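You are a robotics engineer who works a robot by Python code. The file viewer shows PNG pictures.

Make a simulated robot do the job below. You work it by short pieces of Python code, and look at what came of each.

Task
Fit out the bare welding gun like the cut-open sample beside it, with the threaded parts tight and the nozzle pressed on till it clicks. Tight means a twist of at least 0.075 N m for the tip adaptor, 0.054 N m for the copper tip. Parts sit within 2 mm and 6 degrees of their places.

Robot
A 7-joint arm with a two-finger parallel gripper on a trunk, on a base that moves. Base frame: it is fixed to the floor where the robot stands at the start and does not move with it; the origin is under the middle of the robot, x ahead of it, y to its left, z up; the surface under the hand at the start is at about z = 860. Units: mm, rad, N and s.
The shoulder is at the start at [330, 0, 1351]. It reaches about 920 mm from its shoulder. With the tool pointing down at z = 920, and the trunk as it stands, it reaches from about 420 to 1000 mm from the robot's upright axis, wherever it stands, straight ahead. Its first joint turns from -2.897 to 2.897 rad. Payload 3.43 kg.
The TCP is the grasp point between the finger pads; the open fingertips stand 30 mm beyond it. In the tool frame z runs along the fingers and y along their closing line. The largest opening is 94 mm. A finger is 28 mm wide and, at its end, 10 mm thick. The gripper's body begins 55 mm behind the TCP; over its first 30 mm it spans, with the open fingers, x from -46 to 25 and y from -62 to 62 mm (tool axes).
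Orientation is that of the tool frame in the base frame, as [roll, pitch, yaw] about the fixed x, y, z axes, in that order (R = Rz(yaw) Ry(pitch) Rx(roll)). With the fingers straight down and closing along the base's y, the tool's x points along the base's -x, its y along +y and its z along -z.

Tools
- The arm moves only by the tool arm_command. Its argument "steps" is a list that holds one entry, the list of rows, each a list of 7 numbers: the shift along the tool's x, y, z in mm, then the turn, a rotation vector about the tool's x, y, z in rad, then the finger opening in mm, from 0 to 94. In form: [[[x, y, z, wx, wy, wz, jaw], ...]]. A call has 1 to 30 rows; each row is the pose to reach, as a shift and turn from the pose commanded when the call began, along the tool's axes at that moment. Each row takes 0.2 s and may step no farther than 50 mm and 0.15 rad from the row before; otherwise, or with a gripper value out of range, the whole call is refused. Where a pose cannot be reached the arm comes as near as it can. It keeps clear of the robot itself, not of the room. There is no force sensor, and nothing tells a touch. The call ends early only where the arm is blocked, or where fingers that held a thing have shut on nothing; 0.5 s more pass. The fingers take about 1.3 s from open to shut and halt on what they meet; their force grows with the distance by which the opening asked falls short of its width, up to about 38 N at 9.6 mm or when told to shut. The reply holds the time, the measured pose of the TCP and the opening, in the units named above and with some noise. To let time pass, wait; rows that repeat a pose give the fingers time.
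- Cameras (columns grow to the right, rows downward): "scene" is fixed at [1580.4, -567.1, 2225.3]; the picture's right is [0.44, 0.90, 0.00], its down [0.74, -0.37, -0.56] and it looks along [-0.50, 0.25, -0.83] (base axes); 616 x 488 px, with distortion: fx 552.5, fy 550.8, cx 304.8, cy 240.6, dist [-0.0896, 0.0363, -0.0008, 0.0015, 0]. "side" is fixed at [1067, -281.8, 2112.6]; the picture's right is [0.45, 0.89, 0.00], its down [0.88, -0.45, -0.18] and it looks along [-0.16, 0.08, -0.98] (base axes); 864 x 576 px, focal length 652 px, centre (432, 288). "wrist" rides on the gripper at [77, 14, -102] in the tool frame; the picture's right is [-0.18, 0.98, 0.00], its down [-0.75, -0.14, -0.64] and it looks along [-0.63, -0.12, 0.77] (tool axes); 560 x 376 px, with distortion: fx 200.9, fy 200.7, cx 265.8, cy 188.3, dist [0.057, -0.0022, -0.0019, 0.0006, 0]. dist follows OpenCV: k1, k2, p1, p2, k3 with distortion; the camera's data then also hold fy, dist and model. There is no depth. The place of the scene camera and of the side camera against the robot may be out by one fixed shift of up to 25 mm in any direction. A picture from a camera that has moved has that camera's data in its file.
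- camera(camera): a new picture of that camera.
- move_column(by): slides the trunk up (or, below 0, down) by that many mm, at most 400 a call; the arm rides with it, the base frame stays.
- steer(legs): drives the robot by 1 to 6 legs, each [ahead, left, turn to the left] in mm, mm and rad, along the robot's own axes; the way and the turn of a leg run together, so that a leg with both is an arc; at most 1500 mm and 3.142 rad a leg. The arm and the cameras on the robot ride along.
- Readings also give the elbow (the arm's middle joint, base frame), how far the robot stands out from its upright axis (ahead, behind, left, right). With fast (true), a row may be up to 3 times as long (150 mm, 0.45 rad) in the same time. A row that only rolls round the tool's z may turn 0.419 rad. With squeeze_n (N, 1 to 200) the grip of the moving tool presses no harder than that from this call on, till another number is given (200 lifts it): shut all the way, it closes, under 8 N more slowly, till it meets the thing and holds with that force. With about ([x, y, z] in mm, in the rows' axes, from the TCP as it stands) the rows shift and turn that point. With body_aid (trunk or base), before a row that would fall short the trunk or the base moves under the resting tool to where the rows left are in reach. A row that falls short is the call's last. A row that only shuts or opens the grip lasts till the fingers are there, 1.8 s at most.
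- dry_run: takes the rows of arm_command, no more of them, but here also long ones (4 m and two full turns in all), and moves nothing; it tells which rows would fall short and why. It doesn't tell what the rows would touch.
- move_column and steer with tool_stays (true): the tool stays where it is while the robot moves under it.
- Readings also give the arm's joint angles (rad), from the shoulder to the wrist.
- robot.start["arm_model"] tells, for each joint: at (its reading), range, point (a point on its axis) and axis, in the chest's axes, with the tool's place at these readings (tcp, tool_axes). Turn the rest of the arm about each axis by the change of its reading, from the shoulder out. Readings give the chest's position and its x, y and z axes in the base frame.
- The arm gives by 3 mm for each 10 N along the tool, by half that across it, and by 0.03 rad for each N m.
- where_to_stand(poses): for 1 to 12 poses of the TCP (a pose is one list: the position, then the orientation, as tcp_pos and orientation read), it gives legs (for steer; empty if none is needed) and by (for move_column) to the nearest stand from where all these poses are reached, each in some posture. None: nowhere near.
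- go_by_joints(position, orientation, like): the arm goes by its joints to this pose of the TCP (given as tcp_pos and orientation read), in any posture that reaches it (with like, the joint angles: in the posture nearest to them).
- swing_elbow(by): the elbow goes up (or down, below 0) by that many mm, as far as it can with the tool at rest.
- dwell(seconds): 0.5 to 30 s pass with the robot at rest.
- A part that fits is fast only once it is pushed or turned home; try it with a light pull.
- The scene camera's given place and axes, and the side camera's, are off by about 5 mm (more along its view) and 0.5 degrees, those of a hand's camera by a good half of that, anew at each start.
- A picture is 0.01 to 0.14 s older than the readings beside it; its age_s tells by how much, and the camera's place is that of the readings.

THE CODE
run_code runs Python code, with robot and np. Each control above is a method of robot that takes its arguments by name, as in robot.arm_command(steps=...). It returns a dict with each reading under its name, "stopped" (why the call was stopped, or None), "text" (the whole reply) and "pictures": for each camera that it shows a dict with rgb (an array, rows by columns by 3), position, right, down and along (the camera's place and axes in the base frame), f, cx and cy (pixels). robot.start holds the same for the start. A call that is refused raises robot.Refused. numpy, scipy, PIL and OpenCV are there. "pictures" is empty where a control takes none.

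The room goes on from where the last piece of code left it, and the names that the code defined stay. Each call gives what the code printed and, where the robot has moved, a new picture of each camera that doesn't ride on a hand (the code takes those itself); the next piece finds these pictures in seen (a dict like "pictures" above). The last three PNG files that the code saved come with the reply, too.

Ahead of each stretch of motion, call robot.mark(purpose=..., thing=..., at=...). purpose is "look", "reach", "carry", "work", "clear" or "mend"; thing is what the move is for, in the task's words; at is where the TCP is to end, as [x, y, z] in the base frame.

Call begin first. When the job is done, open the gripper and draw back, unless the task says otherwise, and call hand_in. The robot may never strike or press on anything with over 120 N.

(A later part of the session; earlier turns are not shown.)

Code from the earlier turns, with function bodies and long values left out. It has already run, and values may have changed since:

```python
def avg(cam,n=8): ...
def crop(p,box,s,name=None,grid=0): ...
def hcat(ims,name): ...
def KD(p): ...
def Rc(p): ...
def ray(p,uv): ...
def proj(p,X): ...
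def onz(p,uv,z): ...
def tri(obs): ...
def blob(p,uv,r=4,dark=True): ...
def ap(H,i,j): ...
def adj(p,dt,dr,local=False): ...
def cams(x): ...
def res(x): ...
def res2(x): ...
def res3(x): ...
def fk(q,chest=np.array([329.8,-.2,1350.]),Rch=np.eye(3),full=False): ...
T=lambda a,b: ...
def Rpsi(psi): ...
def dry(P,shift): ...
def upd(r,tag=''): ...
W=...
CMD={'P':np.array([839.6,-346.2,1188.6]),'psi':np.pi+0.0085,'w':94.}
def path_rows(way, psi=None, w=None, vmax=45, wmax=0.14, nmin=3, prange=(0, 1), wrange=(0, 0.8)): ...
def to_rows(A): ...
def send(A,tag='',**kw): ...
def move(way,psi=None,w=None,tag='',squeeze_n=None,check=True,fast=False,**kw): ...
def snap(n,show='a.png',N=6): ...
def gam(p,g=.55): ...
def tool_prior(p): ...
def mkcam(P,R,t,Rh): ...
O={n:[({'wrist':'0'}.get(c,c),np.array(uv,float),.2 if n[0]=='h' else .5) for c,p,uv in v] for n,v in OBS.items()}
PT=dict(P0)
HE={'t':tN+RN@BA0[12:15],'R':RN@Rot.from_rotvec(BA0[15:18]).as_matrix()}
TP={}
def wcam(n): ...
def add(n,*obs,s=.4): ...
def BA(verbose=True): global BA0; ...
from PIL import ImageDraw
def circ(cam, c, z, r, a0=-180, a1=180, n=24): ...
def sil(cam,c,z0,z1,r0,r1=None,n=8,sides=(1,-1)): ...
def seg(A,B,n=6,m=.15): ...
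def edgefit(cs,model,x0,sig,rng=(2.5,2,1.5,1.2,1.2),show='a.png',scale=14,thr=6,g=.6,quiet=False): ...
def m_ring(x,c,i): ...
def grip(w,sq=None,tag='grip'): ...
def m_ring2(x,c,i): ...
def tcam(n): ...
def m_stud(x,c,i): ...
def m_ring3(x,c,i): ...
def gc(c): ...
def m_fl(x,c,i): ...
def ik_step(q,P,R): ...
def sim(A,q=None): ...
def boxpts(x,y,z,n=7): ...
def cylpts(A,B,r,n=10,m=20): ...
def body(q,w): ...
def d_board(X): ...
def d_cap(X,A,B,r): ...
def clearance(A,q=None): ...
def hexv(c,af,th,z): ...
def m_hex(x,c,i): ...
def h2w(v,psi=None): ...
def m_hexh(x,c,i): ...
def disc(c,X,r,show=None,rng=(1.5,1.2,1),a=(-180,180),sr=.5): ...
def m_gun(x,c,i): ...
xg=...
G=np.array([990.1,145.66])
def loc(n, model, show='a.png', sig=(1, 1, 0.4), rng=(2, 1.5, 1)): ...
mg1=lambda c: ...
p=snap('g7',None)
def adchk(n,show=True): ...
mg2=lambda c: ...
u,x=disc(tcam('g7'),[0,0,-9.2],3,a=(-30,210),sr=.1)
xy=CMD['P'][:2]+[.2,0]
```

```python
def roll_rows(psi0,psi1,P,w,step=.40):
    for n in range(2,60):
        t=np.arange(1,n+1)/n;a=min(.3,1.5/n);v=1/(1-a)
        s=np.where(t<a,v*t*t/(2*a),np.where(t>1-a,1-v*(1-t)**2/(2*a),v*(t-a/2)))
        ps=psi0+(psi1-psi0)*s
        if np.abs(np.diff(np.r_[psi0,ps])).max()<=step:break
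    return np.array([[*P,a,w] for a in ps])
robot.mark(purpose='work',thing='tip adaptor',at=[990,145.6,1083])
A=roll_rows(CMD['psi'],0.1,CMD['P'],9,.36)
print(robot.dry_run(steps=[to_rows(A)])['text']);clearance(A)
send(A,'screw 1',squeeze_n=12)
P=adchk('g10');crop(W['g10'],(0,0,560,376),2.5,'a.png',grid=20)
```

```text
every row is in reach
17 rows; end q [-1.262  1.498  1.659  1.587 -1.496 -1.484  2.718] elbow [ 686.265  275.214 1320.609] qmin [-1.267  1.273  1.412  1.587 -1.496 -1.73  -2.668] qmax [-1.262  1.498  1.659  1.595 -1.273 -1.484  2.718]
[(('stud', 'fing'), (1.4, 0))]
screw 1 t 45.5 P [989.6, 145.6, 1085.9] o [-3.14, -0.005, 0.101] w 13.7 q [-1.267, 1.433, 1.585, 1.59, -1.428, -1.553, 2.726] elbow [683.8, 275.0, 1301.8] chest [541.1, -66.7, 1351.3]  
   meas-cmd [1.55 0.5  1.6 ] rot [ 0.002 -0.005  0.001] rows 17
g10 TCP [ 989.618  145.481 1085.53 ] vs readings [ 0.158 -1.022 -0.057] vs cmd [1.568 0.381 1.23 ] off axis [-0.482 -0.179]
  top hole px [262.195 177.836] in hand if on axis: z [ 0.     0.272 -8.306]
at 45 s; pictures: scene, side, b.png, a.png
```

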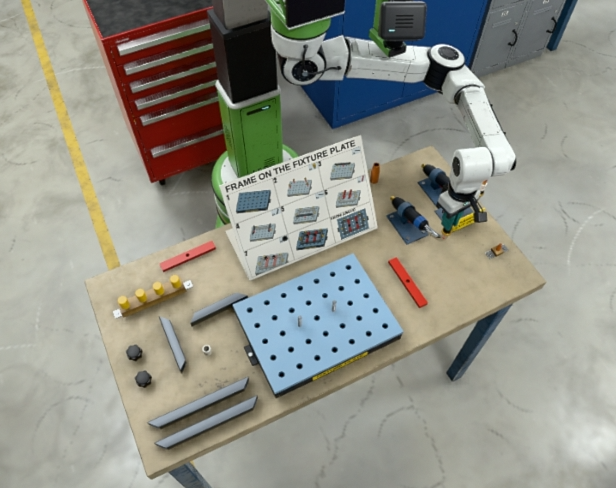

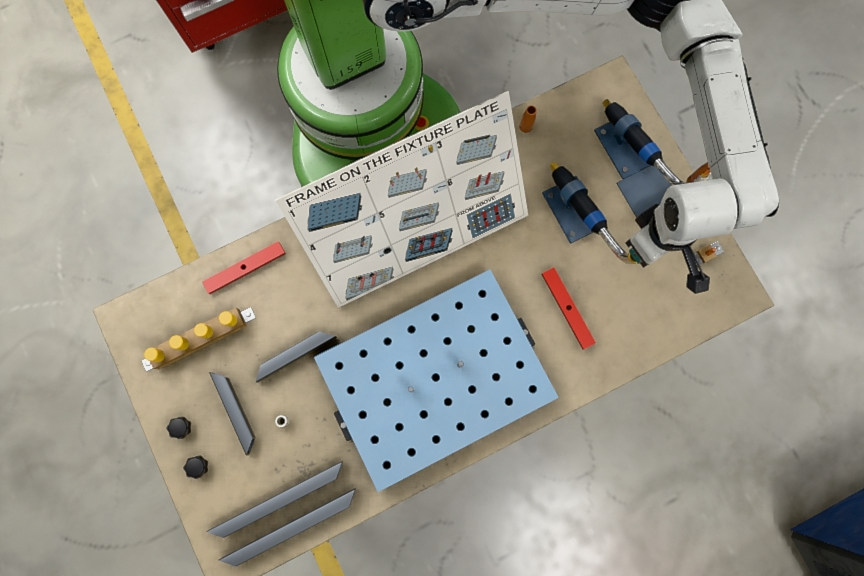

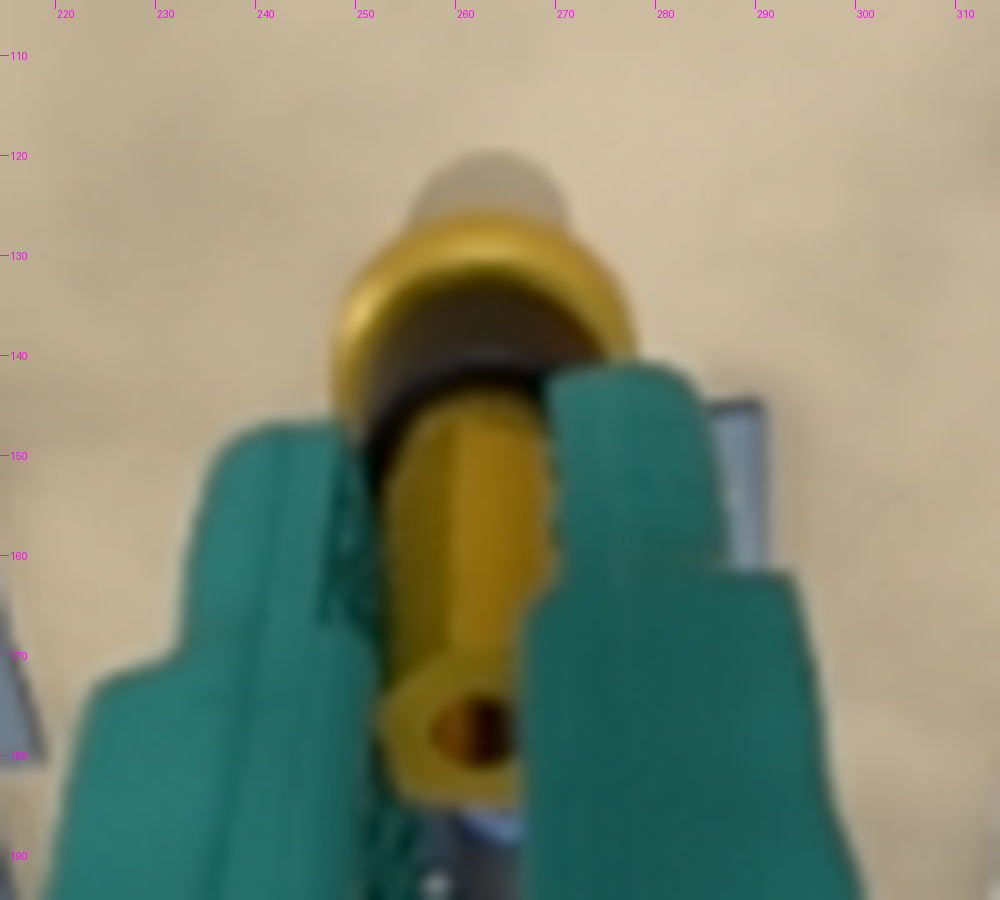

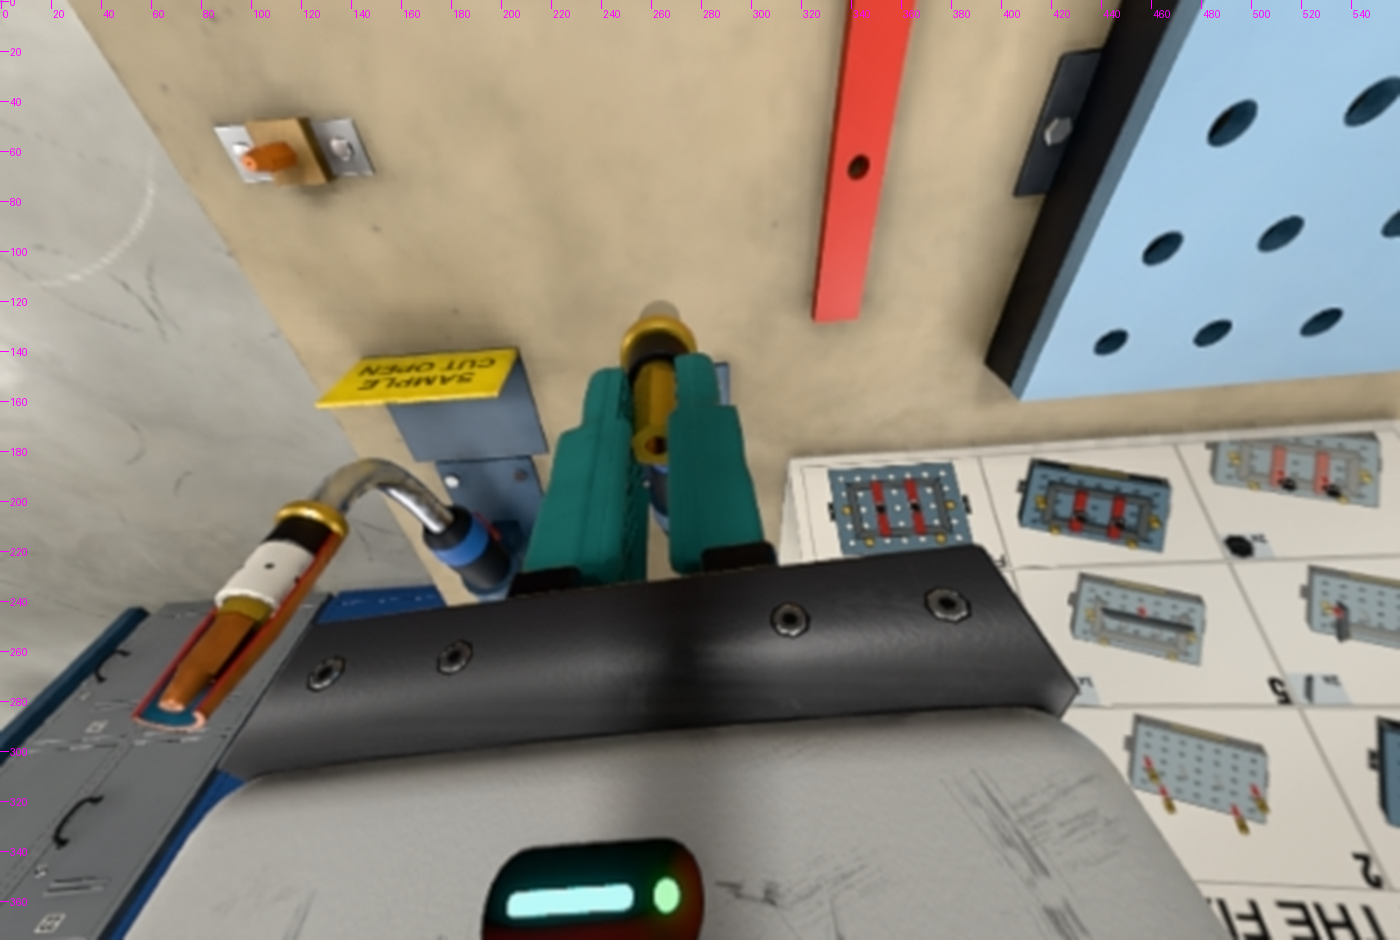

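```python
c=wcam('g10')
for n,uv in dict(h60=(1111,342),h50=(1212,333),h40=(1321,322),h61=(1162,248),h51=(1281,234),h62=(1232,123)).items():
    O[n].append(('g10',blob(c,np.array(uv)/2.5-.5,13 if n=='h62' else 11),.3))
add('red2',('g10',blob(c,(343,66.3),7)));add('tip',('g10',(99.3,64.6)));add('samp',('g10',(68.3,281.3)));add('knob1',('g10',(365.3,202.5)));add('knob2',('g10',(352,203)))
BA(False);print(PT['samp'],PT['tip'],PT['stud'],TP['g10'][0])
def onaxis(c,uv,xy):
    o,d=ray(c,uv);t=(np.array(xy)-o[:2])@d[:2]/(d[:2]@d[:2]);return o+t*d
def lcam(n,model=None):
    sv=TP.get(n);P=loc(n,model or mg2,None)
    if sv:TP[n]=sv
    q=mkcam(P,tool_prior(W[n])[1],HE['t'],HE['R']);q['rgb']=W[n]['rgb'];q['f32']=W[n]['f32'];return q
for n,u in (('g9',(262.5,177.1)),('g10',(262.2,177.84))):print(onaxis(lcam(n),u,G))
c=wcam('g10');b=(40,180,160,300);I=crop(gam(c,.8),b,9,grid=10);d=ImageDraw.Draw(I);sx=PT['samp']
for z,r in ((1023.2,13.4),(1029,11),(1042,11),(1062,10.5),(1066,10.5),(1073.4,7),(1104,3.5)):
    for v in proj(c,circ(c,sx,z,r,-80,80,15)[:,0]):x,y=(v-b[:2]+.5)*9;d.ellipse([x-1.5,y-1.5,x+1.5,y+1.5],fill=(0,255,255))
    d.text((x+5,y),str(z),fill=(0,255,0))
I.save('a.png')
```

```text
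cost 50.454537799755684 {'pri': 0.65, 'pose': 0.54, '0': 0.37, 'a': 0.35, 'ad1': 0.23, 'g1': 0.49, 'g10': 0.4, 'g2': 0.2, 'g3': 0.52, 'g4': 0.24, 'g5': 0.46, 'g6': 0.82, 'ring1': 0.29, 'ring2': 0.24, 'ring3': 0.4, 'side': 0.36, 'scene': 0.34, 'fing': 0.96, 'pl': 0.11}
he t [ 79.232  16.767 -99.734] sd [0.18  0.639 0.872] rot [-0.232  1.919  3.586] [0.917 0.9   0.919] finger [-0.309  0.897 -0.221]
[ 919.795  306.759 1103.4  ] [1040.15   335.863  900.452] [ 990.115  145.825 1052.14 ] [ 989.686  145.848 1085.712]
g9 TCP [ 989.779  145.768 1087.668] vs readings [ 0.401 -0.442 -0.033] vs cmd [1.729 0.668 3.368] off axis [-0.321  0.108]
[ 990.022  145.592 1079.009]
g10 TCP [ 989.641  145.534 1085.528] vs readings [ 0.181 -0.969 -0.06 ] vs cmd [1.591 0.434 1.228] off axis [-0.459 -0.126]
[ 990.107  145.722 1077.833]
at 45 s; pictures: a.png
```

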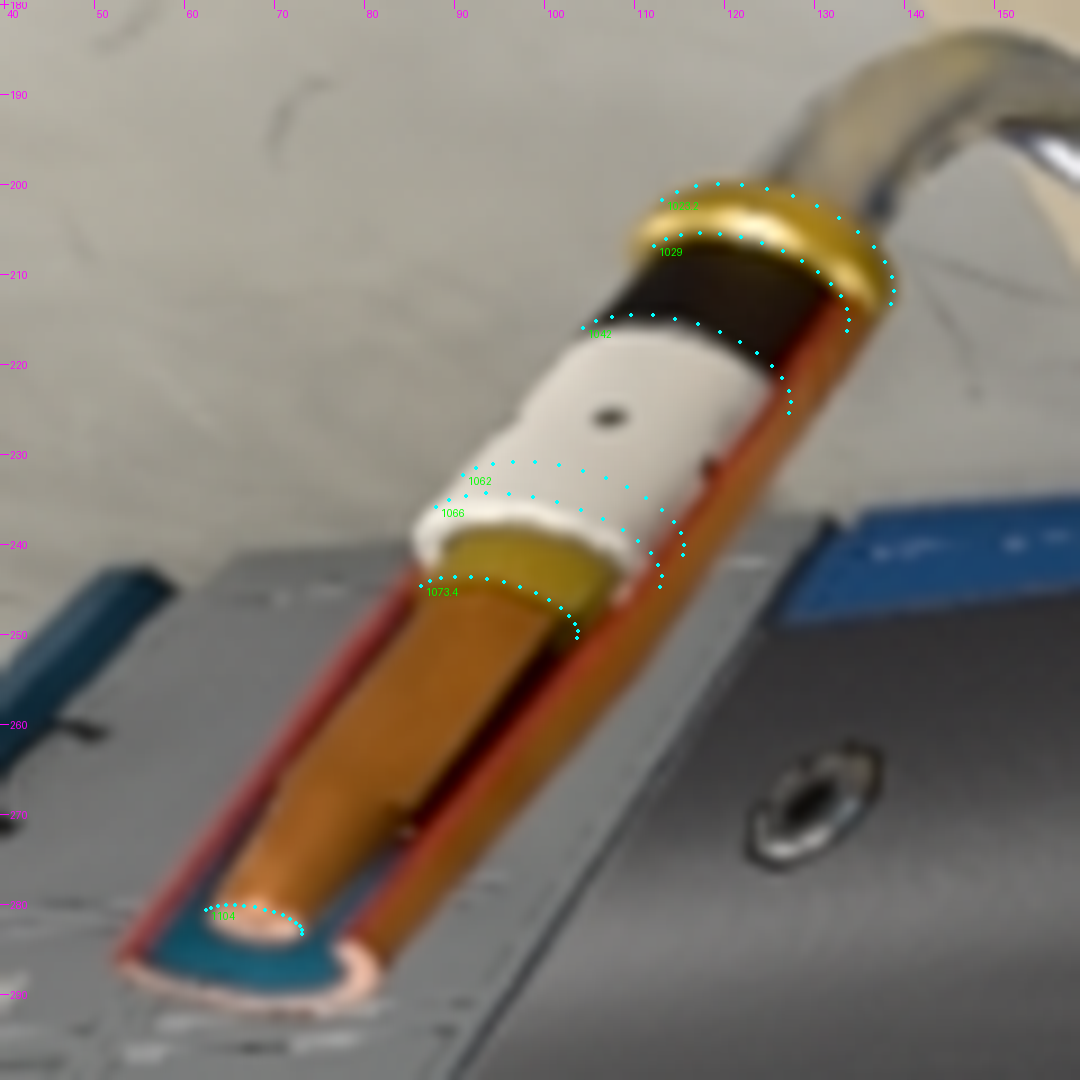

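```python
def m_hextop(x,c,i):
    cx,cy,z1,af,th,rh=x;V=hexv(x,af,th,z1);B=hexv(x,af,th,z1-30)
    return np.concatenate([seg(V[j],V[j+1],5,.25) for j in (0,1,2)]+[seg(B[0],V[0],10),circ(c,x,z1,rh,-30,210,n=12)])
def hexang(n,z1=-8.5,th=0,show='a.png'):
    x=edgefit([tcam(n)],m_hextop,[0,0,z1,13.05,th,3],[1,1,.3,.1,.3,.1],rng=(2,1.5,1.2,1),thr=2.5,show=show);print('hex angle in hand',np.degrees(x[4]));return x
x=hexang('g5',-9.2,show=None);x=hexang('g10',-8,.15)
```

```text
fit [ 0.054 -0.004 -9.163 13.101 -0.005  2.959] sd [0.219 0.093 0.292 0.101 0.017 0.061] rms px 0.12 used [(37, 37)]
hex angle in hand -0.3102600467914875
fit [ 0.163  0.088 -7.999 13.046  0.064  3.07 ] sd [0.217 0.093 0.289 0.089 0.012 0.06 ] rms px 0.18 used [(36, 37)]
hex angle in hand 3.6821761482924846
at 45 s; pictures: a.png
```

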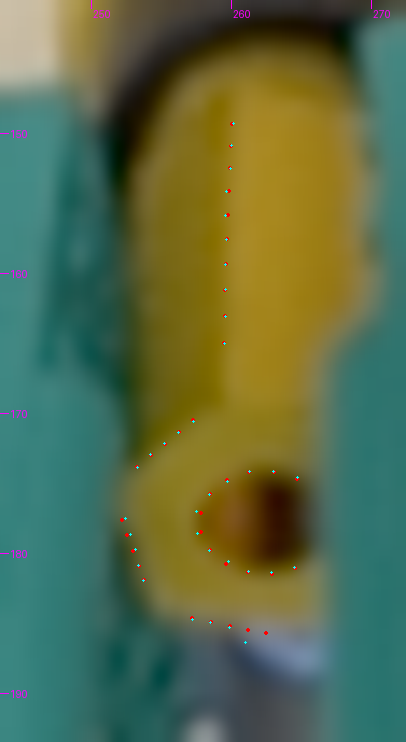

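```python
def windback(psi1,P,w,tag='wind back'):
    A=np.r_[[[*CMD['P'],CMD['psi'],w]],[[*P,CMD['psi']+.1,w]],roll_rows(CMD['psi']+.1,psi1,P,w,.41)]
    return send(A,tag)
robot.mark(purpose='work',thing='tip adaptor',at=[990,145.6,1083])
windback(5.40,np.array([988.5,145.25,1084.3]),23)
P=adchk('g11');x=hexang('g11',-7.3,0)
print(onaxis(lcam('g11'),proj(tcam('g11'),x[:3]),G))
```

```text
wind back t 49.7 P [989.5, 145.5, 1085.4] o [3.138, -0.001, -0.88] w 23.3 q [-1.251, 1.225, 1.353, 1.593, -1.223, -1.784, -2.52] elbow [683.1, 258.2, 1232.4] chest [541.1, -66.7, 1350.8]  
   meas-cmd [1.   0.25 1.1 ] rot [-0.003  0.002  0.003] rows 17
g11 TCP [ 989.632  144.987 1084.798] vs readings [ 0.445 -0.513 -0.057] vs cmd [ 1.132 -0.263  0.498] off axis [-0.468 -0.673]
  top hole px [261.388 179.499] in hand if on axis: z [ 0.     0.757 -6.592]
fit [-0.469  0.902 -7.233 13.064  0.024  3.049] sd [0.236 0.112 0.302 0.094 0.03  0.066] rms px 0.2 used [(32, 37)]
hex angle in hand 1.385527379380484
g11 TCP [ 989.632  144.987 1084.798] vs readings [ 0.445 -0.513 -0.057] vs cmd [ 1.132 -0.263  0.498] off axis [-0.468 -0.673]
[ 990.136  145.678 1077.9  ]
at 50 s; pictures: scene, side, b.png, a.png
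```

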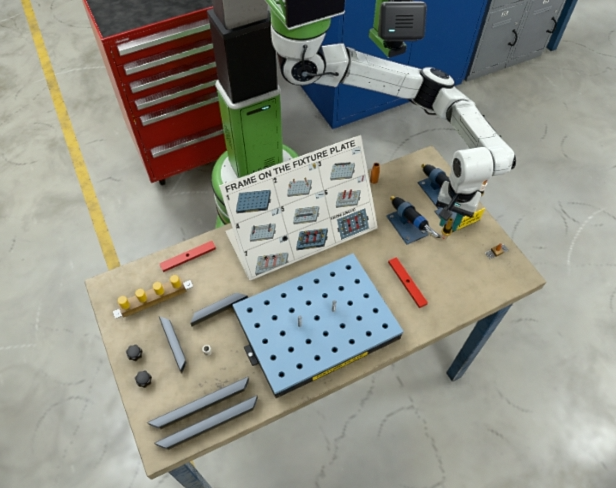

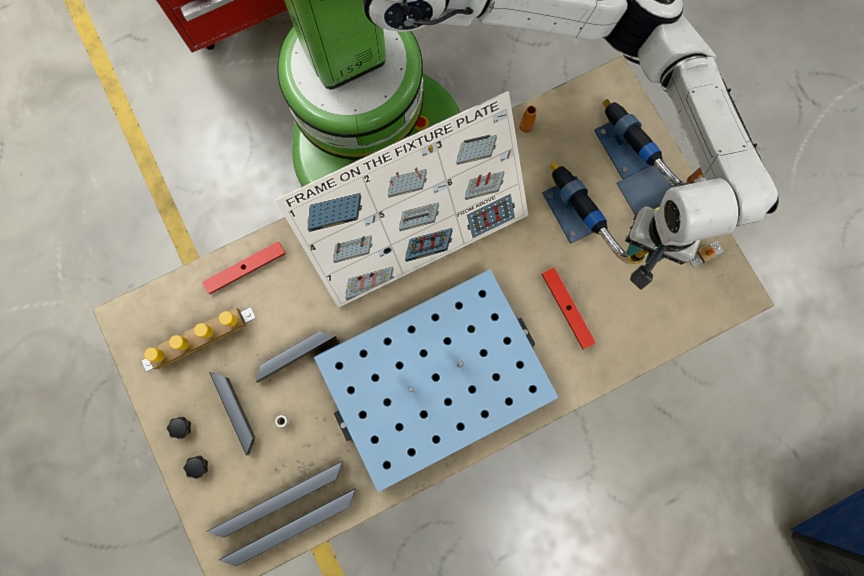

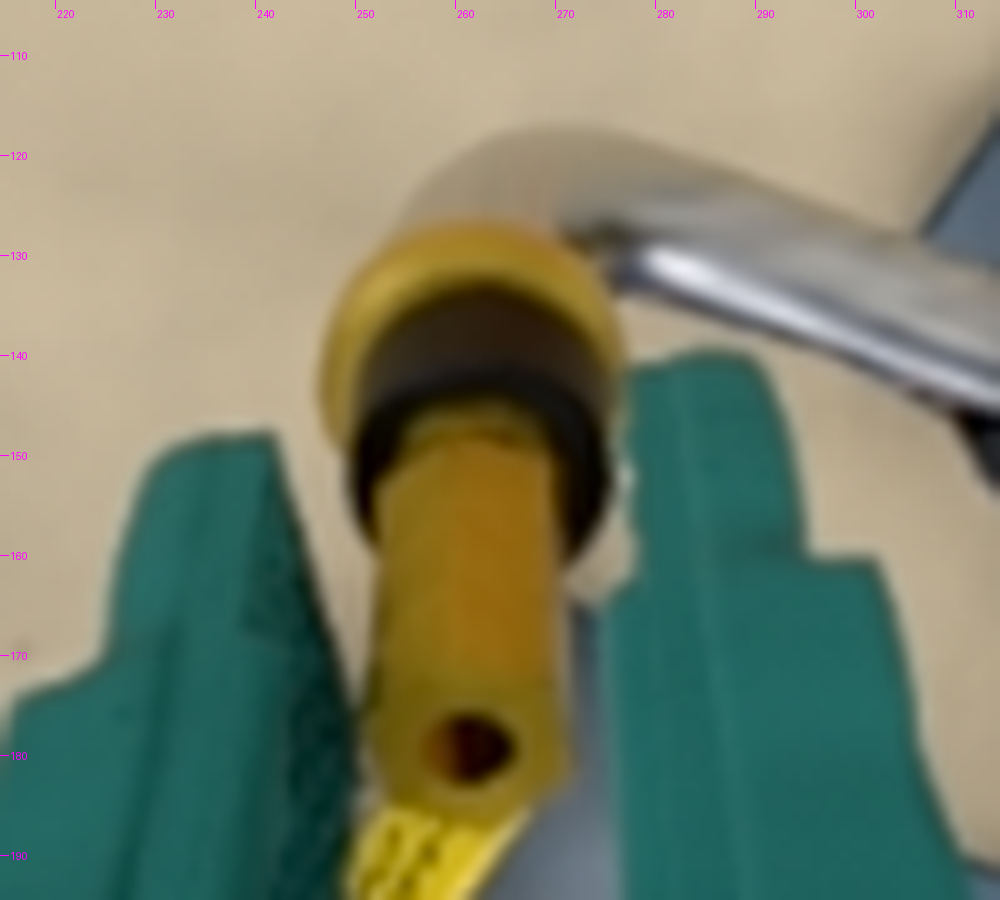

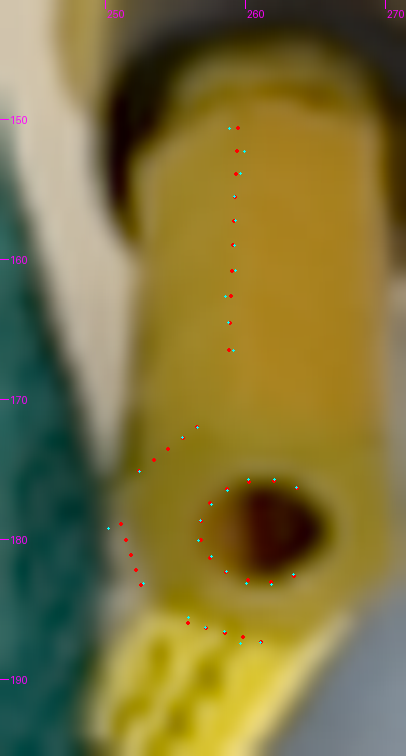

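```python
def stroke(psi1,xy,w,sq,dz=-1.0,step=.36,tag='screw'):
    P=np.r_[xy,CMD['P'][2]];P2=P+[0,0,dz]
    A=np.r_[[[*P,CMD['psi'],CMD['w']]] if np.linalg.norm(P-CMD['P'])>.01 else np.zeros((0,5)),[[*P,CMD['psi'],w]],[[*P2,CMD['psi']-.08,w]],roll_rows(CMD['psi']-.08,psi1,P2,w,step)]
    return send(A,tag,squeeze_n=sq)
def adstate(n,th=0):
    P=adchk(n);c=lcam(n)
    x=hexang(n,ZT[-1]-1-P[2],th);z=onaxis(c,proj(tcam(n),x[:3]),G);ZT.append(z[2]);print('TOP',z,ZT)
    return x
ZT=[1079.0,1077.85]
stroke(0.0,[988.8,145.5],9,12)
x=adstate('g12',.06)
```

```text
screw t 55.2 P [989.6, 145.3, 1083.4] o [-3.141, -0.003, 0.0] w 13.5 q [-1.262, 1.435, 1.592, 1.583, -1.431, -1.552, 2.827] elbow [682.2, 270.9, 1300.1] chest [541.1, -66.7, 1350.6]  
   meas-cmd [ 0.8 -0.2  0.1] rot [ 0.001 -0.003  0.   ] rows 20
g12 TCP [ 990.274  145.563 1083.515] vs readings [ 0.544 -0.055 -0.091] vs cmd [1.474 0.063 0.215] off axis [ 0.174 -0.097]
  top hole px [263.01  179.436] in hand if on axis: z [ 0.    -0.344 -6.389]
g12 TCP [ 990.274  145.563 1083.515] vs readings [ 0.544 -0.055 -0.091] vs cmd [1.474 0.063 0.215] off axis [ 0.174 -0.097]
fit [-0.096 -0.109 -6.554 13.156  0.032  3.09 ] sd [0.243 0.109 0.317 0.133 0.015 0.073] rms px 0.21 used [(36, 37)]
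hex angle in hand 1.8602635925129334
TOP [ 990.065  145.495 1076.794] [1079.0, 1077.85, np.float64(1076.793744455468)]
at 55 s; pictures: scene, side, b.png, a.png
```

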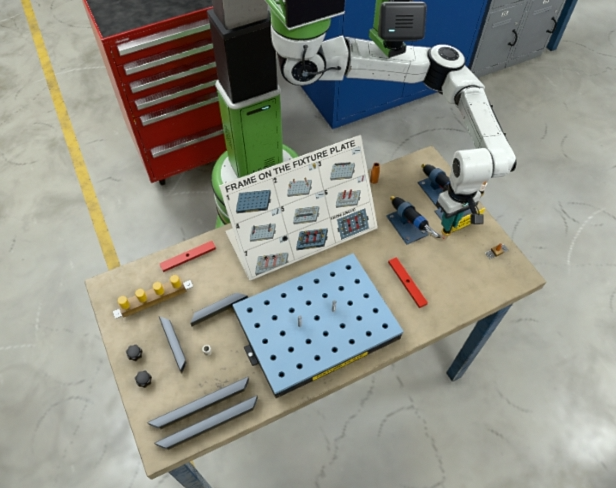

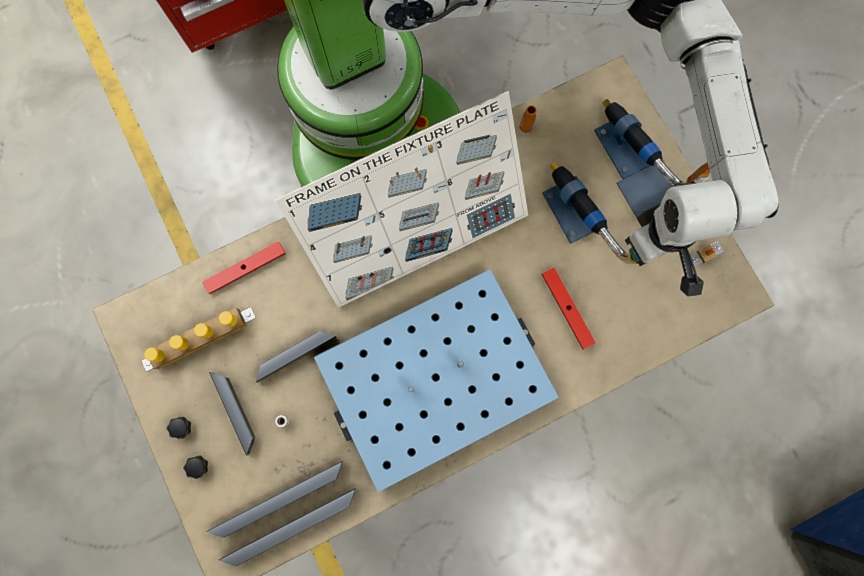

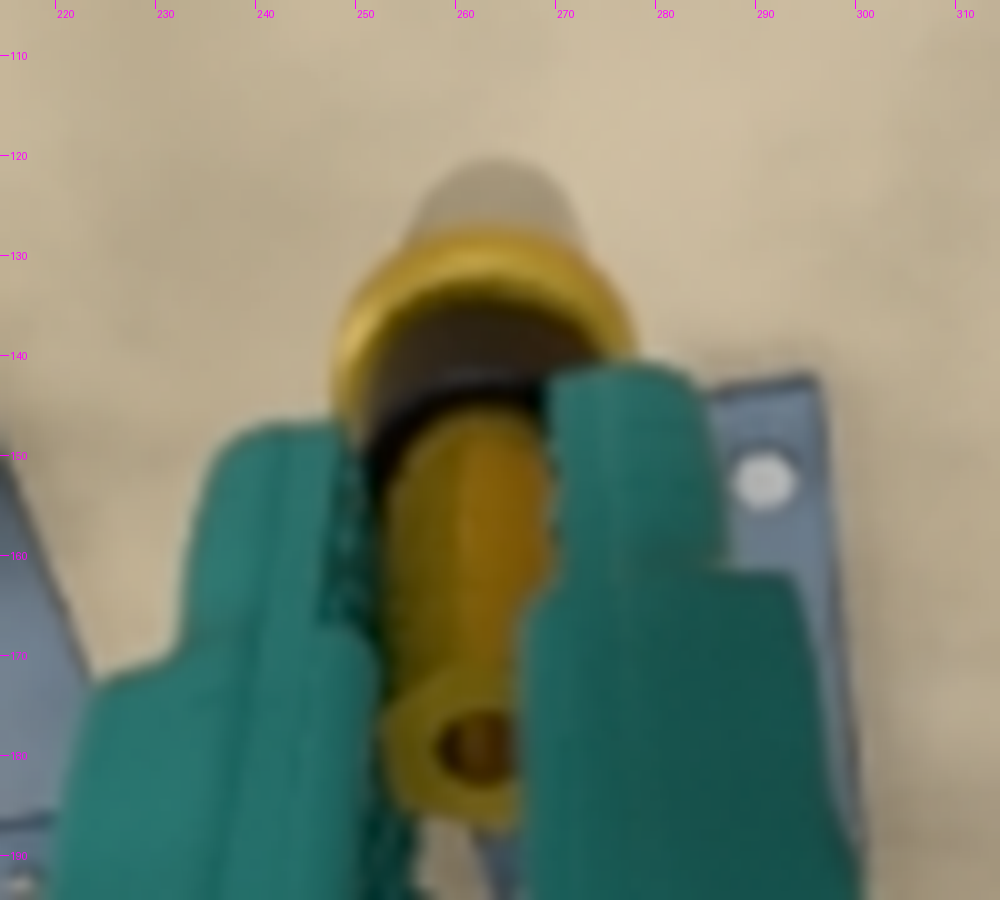

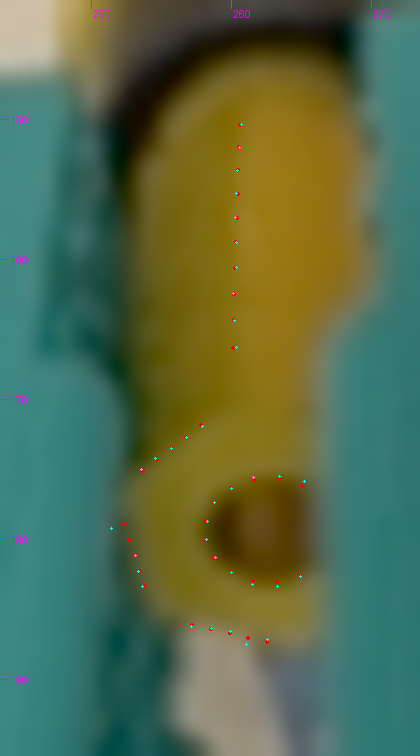

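```python
for n in('g13','g14'):
    windback(CMD['psi']+.03+5.236,np.array([988.8,145.5,CMD['P'][2]]),23)
    stroke(0.0,[988.8,145.5],9,12)
    x=adstate(n,.04)
    if abs(ZT[-1]-ZT[-2]+1.05)>.45: break
```

```text
wind back t 59.4 P [989.2, 145.5, 1083.8] o [3.136, 0.001, -1.02] w 22.8 q [-1.251, 1.236, 1.368, 1.587, -1.234, -1.772, -2.382] elbow [684.5, 259.2, 1235.1] chest [541.1, -66.7, 1351.5]  
   meas-cmd [0.4 0.  0.5] rot [-0.002  0.005 -0.003] rows 17
screw t 64.2 P [990.5, 145.5, 1081.2] o [-3.138, 0.001, -0.004] w 13.7 q [-1.26, 1.45, 1.606, 1.583, -1.447, -1.538, 2.827] elbow [684.3, 270.8, 1302.8] chest [541.1, -66.3, 1349.1]  
   meas-cmd [ 1.7  0.  -1.1] rot [ 0.004  0.001 -0.004] rows 18
g13 TCP [ 990.026  145.471 1082.09 ] vs readings [-0.257 -0.034 -0.013] vs cmd [ 1.226 -0.029 -0.21 ] off axis [-0.074 -0.189]
  top hole px [262.651 179.038] in hand if on axis: z [ 0.    -0.097 -6.887]
g13 TCP [ 990.026  145.471 1082.09 ] vs readings [-0.257 -0.034 -0.013] vs cmd [ 1.226 -0.029 -0.21 ] off axis [-0.074 -0.189]
fit [ 0.437 -0.089 -6.335 13.043  0.004  2.991] sd [0.226 0.102 0.295 0.092 0.015 0.062] rms px 0.21 used [(36, 37)]
hex angle in hand 0.21681711798485562
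TOP [ 990.063  145.491 1075.233] [1079.0, 1077.85, np.float64(1076.793744455468), np.float64(1075.2327302599906)]
at 64 s; pictures: scene, side, b.png, a.png
```

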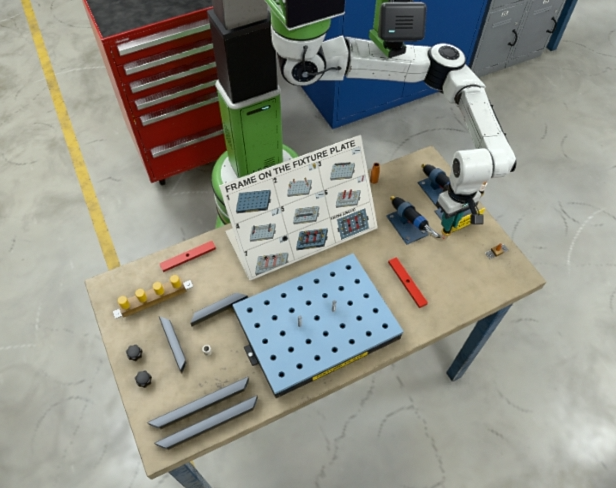

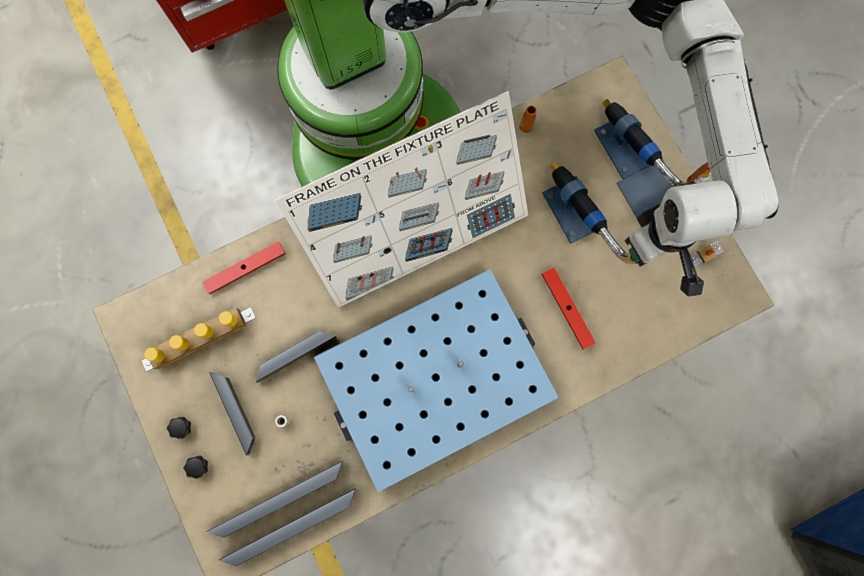

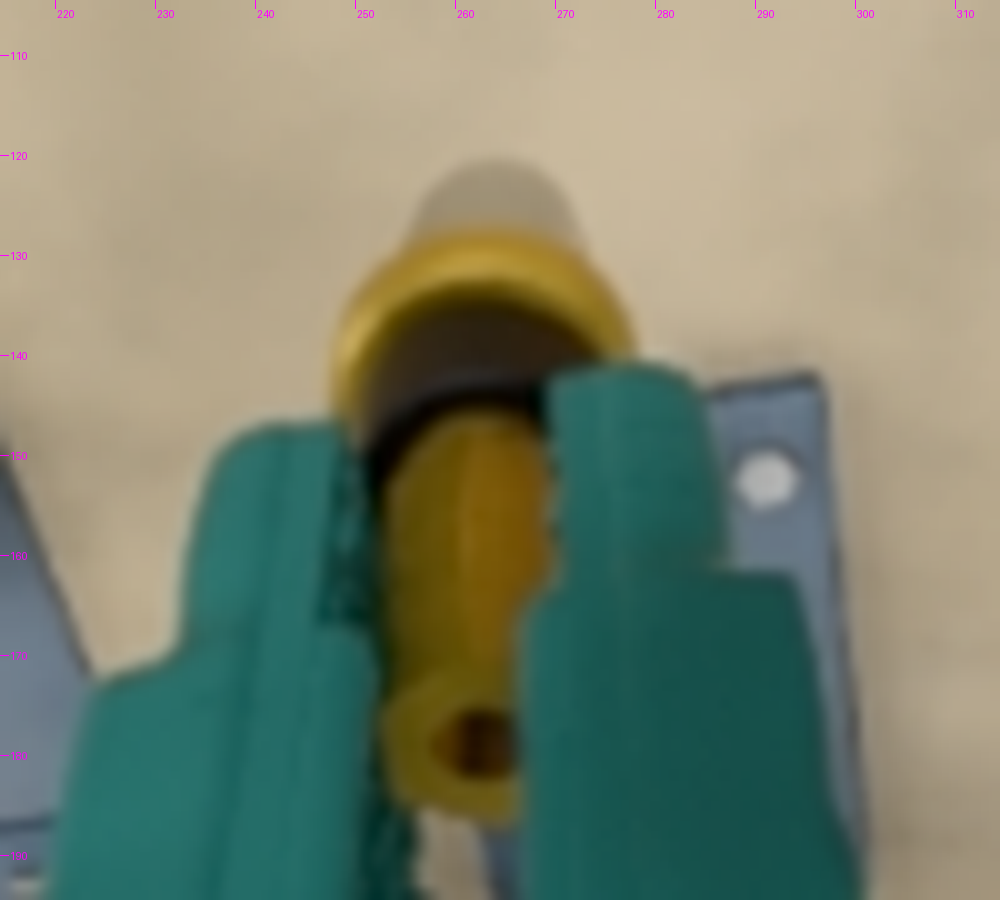

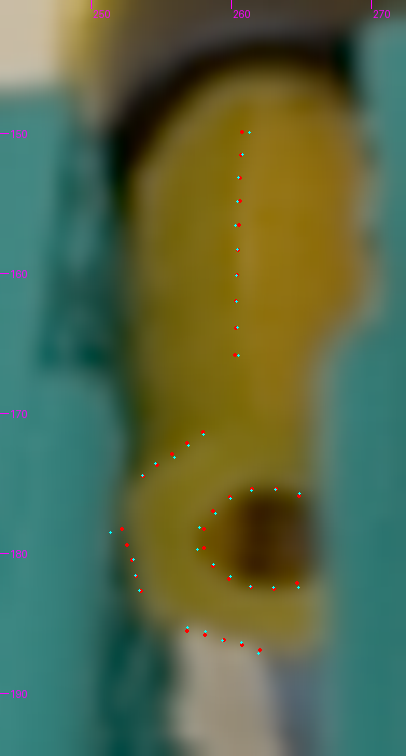

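```python
windback(CMD['psi']+.01+5.236,np.array([988.8,145.5,CMD['P'][2]]),23)
stroke(0.0,[988.8,145.5],9,12,dz=-1.2)
x=adstate('g14',.04)
```

```text
wind back t 68.4 P [990.4, 145.1, 1080.7] o [3.139, 0.002, -1.035] w 22.6 q [-1.251, 1.232, 1.368, 1.59, -1.229, -1.77, -2.368] elbow [685.5, 256.7, 1236.0] chest [541.4, -66.0, 1351.5]  
   meas-cmd [ 1.6 -0.4 -1.6] rot [0.    0.003 0.002] rows 17
screw t 73.2 P [990.6, 145.5, 1081.1] o [-3.14, 0.0, -0.006] w 13.4 q [-1.262, 1.442, 1.602, 1.578, -1.44, -1.541, 2.833] elbow [685.8, 273.1, 1302.3] chest [541.6, -66.2, 1351.0]  
   meas-cmd [1.8 0.  0. ] rot [ 0.002 -0.    -0.006] rows 18
g14 TCP [ 990.559  145.506 1081.663] vs readings [ 0.186 -0.504 -0.053] vs cmd [1.759 0.006 0.563] off axis [ 0.459 -0.154]
  top hole px [263.019 179.647] in hand if on axis: z [ 0.    -0.352 -6.157]
g14 TCP [ 990.559  145.506 1081.663] vs readings [ 0.186 -0.504 -0.053] vs cmd [1.759 0.006 0.563] off axis [ 0.459 -0.154]
fit [-0.795 -0.011 -7.303 13.113 -0.014  3.082] sd [0.253 0.101 0.329 0.108 0.021 0.067] rms px 0.23 used [(36, 37)]
hex angle in hand -0.7780016916730875
TOP [ 990.053  145.446 1074.762] [1079.0, 1077.85, np.float64(1076.793744455468), np.float64(1075.2327302599906), np.float64(1074.7621201735208)]
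at 73 s; pictures: scene, side, b.png, a.png
```

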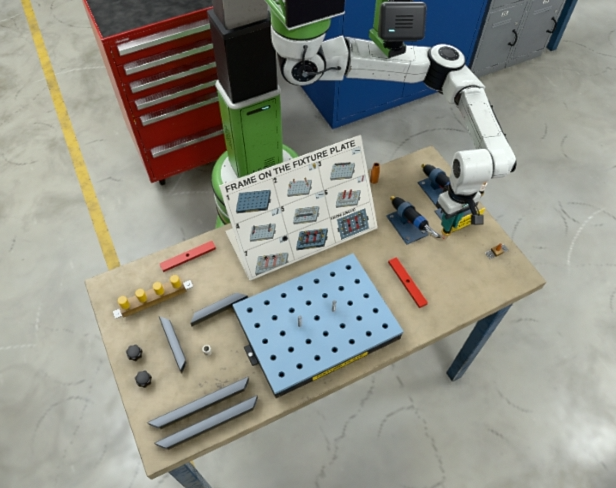

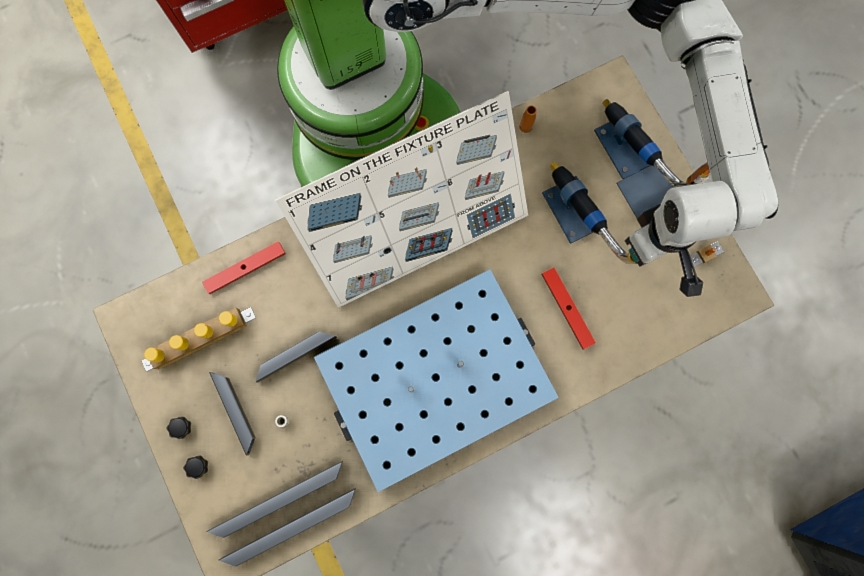

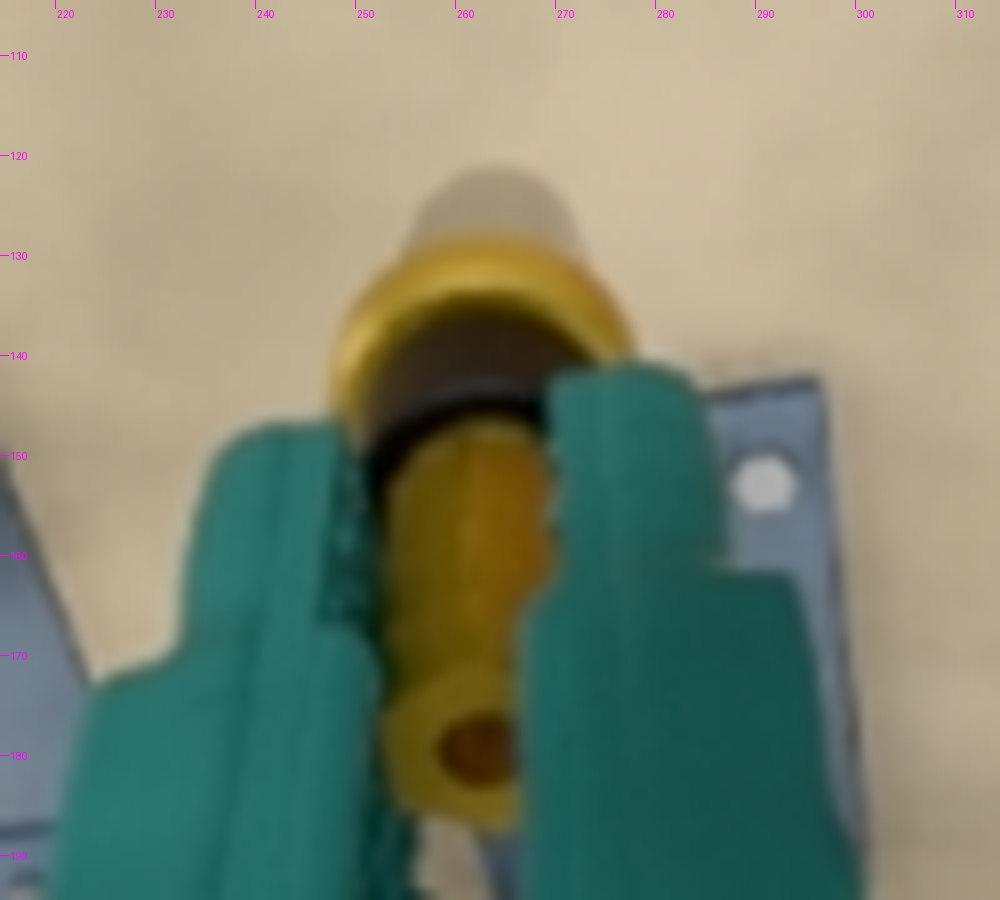

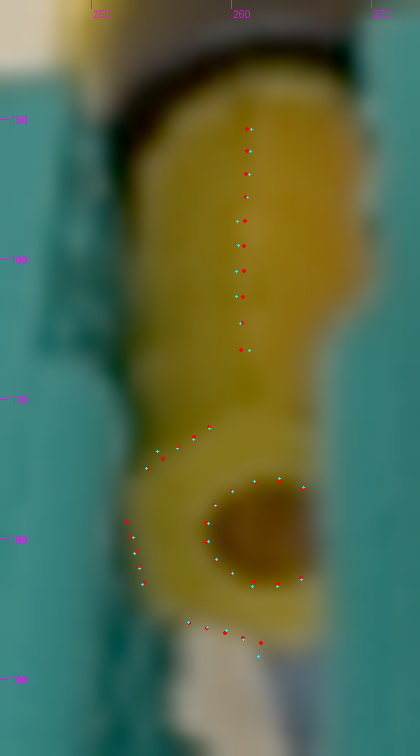

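```python
windback(CMD['psi']+5.236,np.array([988.7,145.5,CMD['P'][2]]),23)
stroke(CMD['psi']-3.7,[988.7,145.5],9,12,dz=-.9)
x=adstate('g15',.04)
```

```text
wind back t 77.5 P [989.8, 144.8, 1082.7] o [3.139, 0.0, -1.048] w 22.5 q [-1.25, 1.232, 1.367, 1.588, -1.229, -1.77, -2.354] elbow [686.5, 259.4, 1230.5] chest [541.2, -66.4, 1350.7]  
   meas-cmd [ 1.1 -0.7  1.6] rot [-0.001  0.002 -0.001] rows 17
screw t 81.8 P [989.4, 144.5, 1082.2] o [-3.139, -0.006, 1.538] w 13.7 q [-1.258, 1.426, 1.59, 1.58, -1.422, -1.557, 1.288] elbow [686.2, 271.8, 1297.7] chest [540.2, -66.7, 1352.0]  
   meas-cmd [ 0.7 -1.   2. ] rot [0.006 0.002 0.002] rows 14
g15 TCP [ 989.419  146.454 1081.334] vs readings [-0.34   0.916 -0.165] vs cmd [0.719 0.954 1.134] off axis [-0.681  0.794]
  top hole px [262.329 177.87 ] in hand if on axis: z [ 0.     0.135 -8.238]
g15 TCP [ 989.419  146.454 1081.334] vs readings [-0.34   0.916 -0.165] vs cmd [0.719 0.954 1.134] off axis [-0.681  0.794]
fit [ 0.557  0.116 -7.583 13.06   0.225  3.039] sd [0.23  0.114 0.292 0.094 0.018 0.066] rms px 0.23 used [(33, 37)]
hex angle in hand 12.911913648450753
TOP [ 989.018  145.935 1072.21 ] [1079.0, 1077.85, np.float64(1076.793744455468), np.float64(1075.2327302599906), np.float64(1074.7621201735208), np.float64(1072.209918117281)]
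at 82 s; pictures: scene, side, b.png, a.png
```

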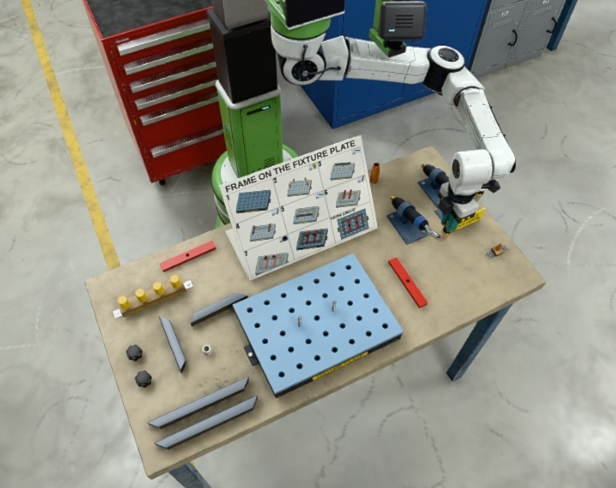

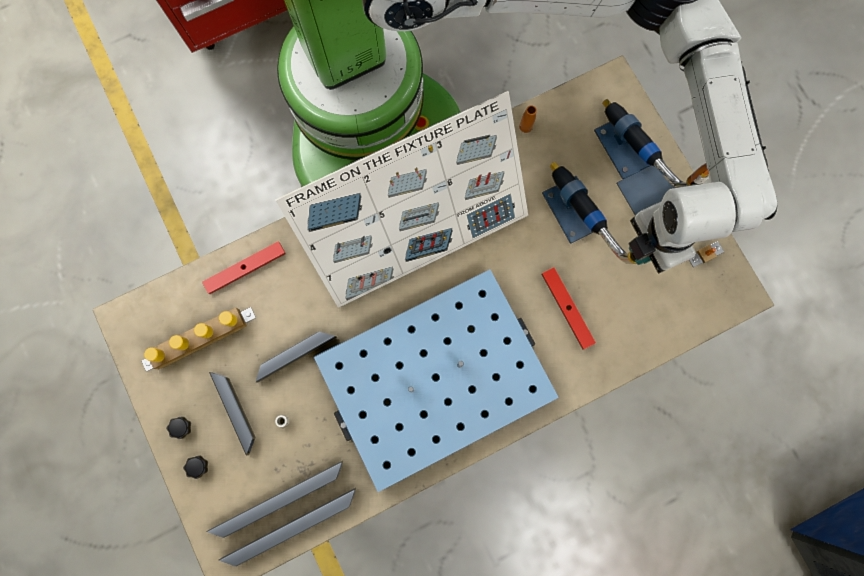

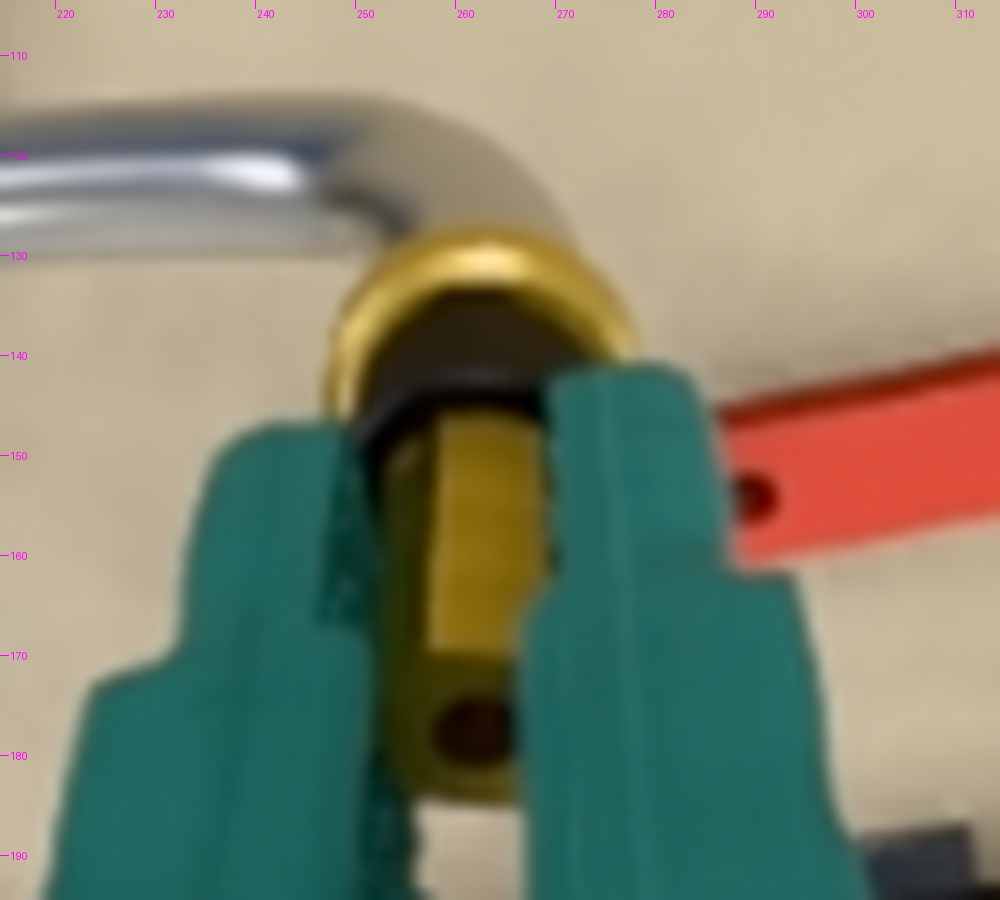

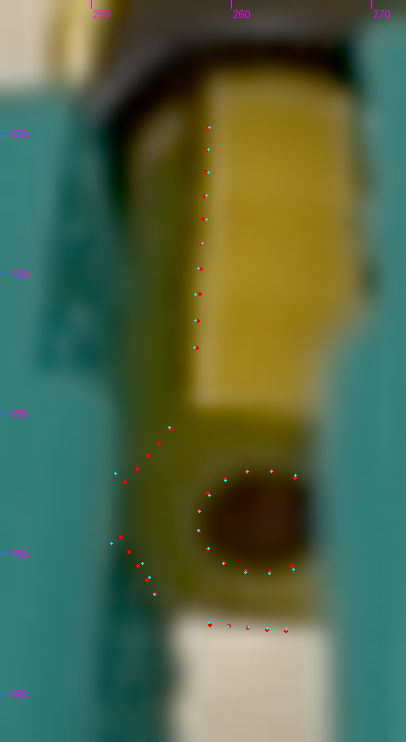

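```python
a0=np.degrees(x[4])
A=np.r_[[[*CMD['P'],CMD['psi'],5.5]],roll_rows(CMD['psi'],CMD['psi']-.6,CMD['P'],5.5,.14)]
send(A,'tighten',squeeze_n=20)
P=adchk('g16')
for th in(-.25,0,.25,.5):x=hexang('g16',-7.6,th,show=None)
```

```text
tighten t 83.7 P [989.2, 145.9, 1082.0] o [-3.139, -0.003, 0.937] w 13.8 q [-1.262, 1.429, 1.593, 1.581, -1.424, -1.552, 1.89] elbow [685.8, 274.2, 1297.3] chest [540.2, -66.6, 1351.5]  
   meas-cmd [0.5 0.4 1.8] rot [0.004 0.    0.001] rows 7
g16 TCP [ 990.086  146.006 1081.599] vs readings [0.32  0.238 0.023] vs cmd [1.386 0.506 1.399] off axis [-0.014  0.346]
  top hole px [262.497 178.892] in hand if on axis: z [ 0.     0.009 -7.074]
fit [-0.3    0.068 -7.488 13.237 -0.458  2.936] sd [0.244 0.105 0.32  0.184 0.055 0.063] rms px 0.2 used [(27, 37)]
hex angle in hand -26.26786424501902
fit [-0.305  0.078 -7.488 13.243 -0.277  2.928] sd [0.246 0.108 0.32  0.196 0.048 0.064] rms px 0.3 used [(28, 37)]
hex angle in hand -15.884812461549458
fit [-0.423  0.08  -7.474 13.263  0.522  2.947] sd [0.254 0.113 0.328 0.174 0.019 0.07 ] rms px 0.21 used [(37, 37)]
hex angle in hand 29.931179053135022
fit [-0.428  0.073 -7.472 13.27   0.524  2.949] sd [0.254 0.113 0.329 0.175 0.019 0.069] rms px 0.21 used [(37, 37)]
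hex angle in hand 30.034215782335167
at 84 s; pictures: scene, side, b.png
```

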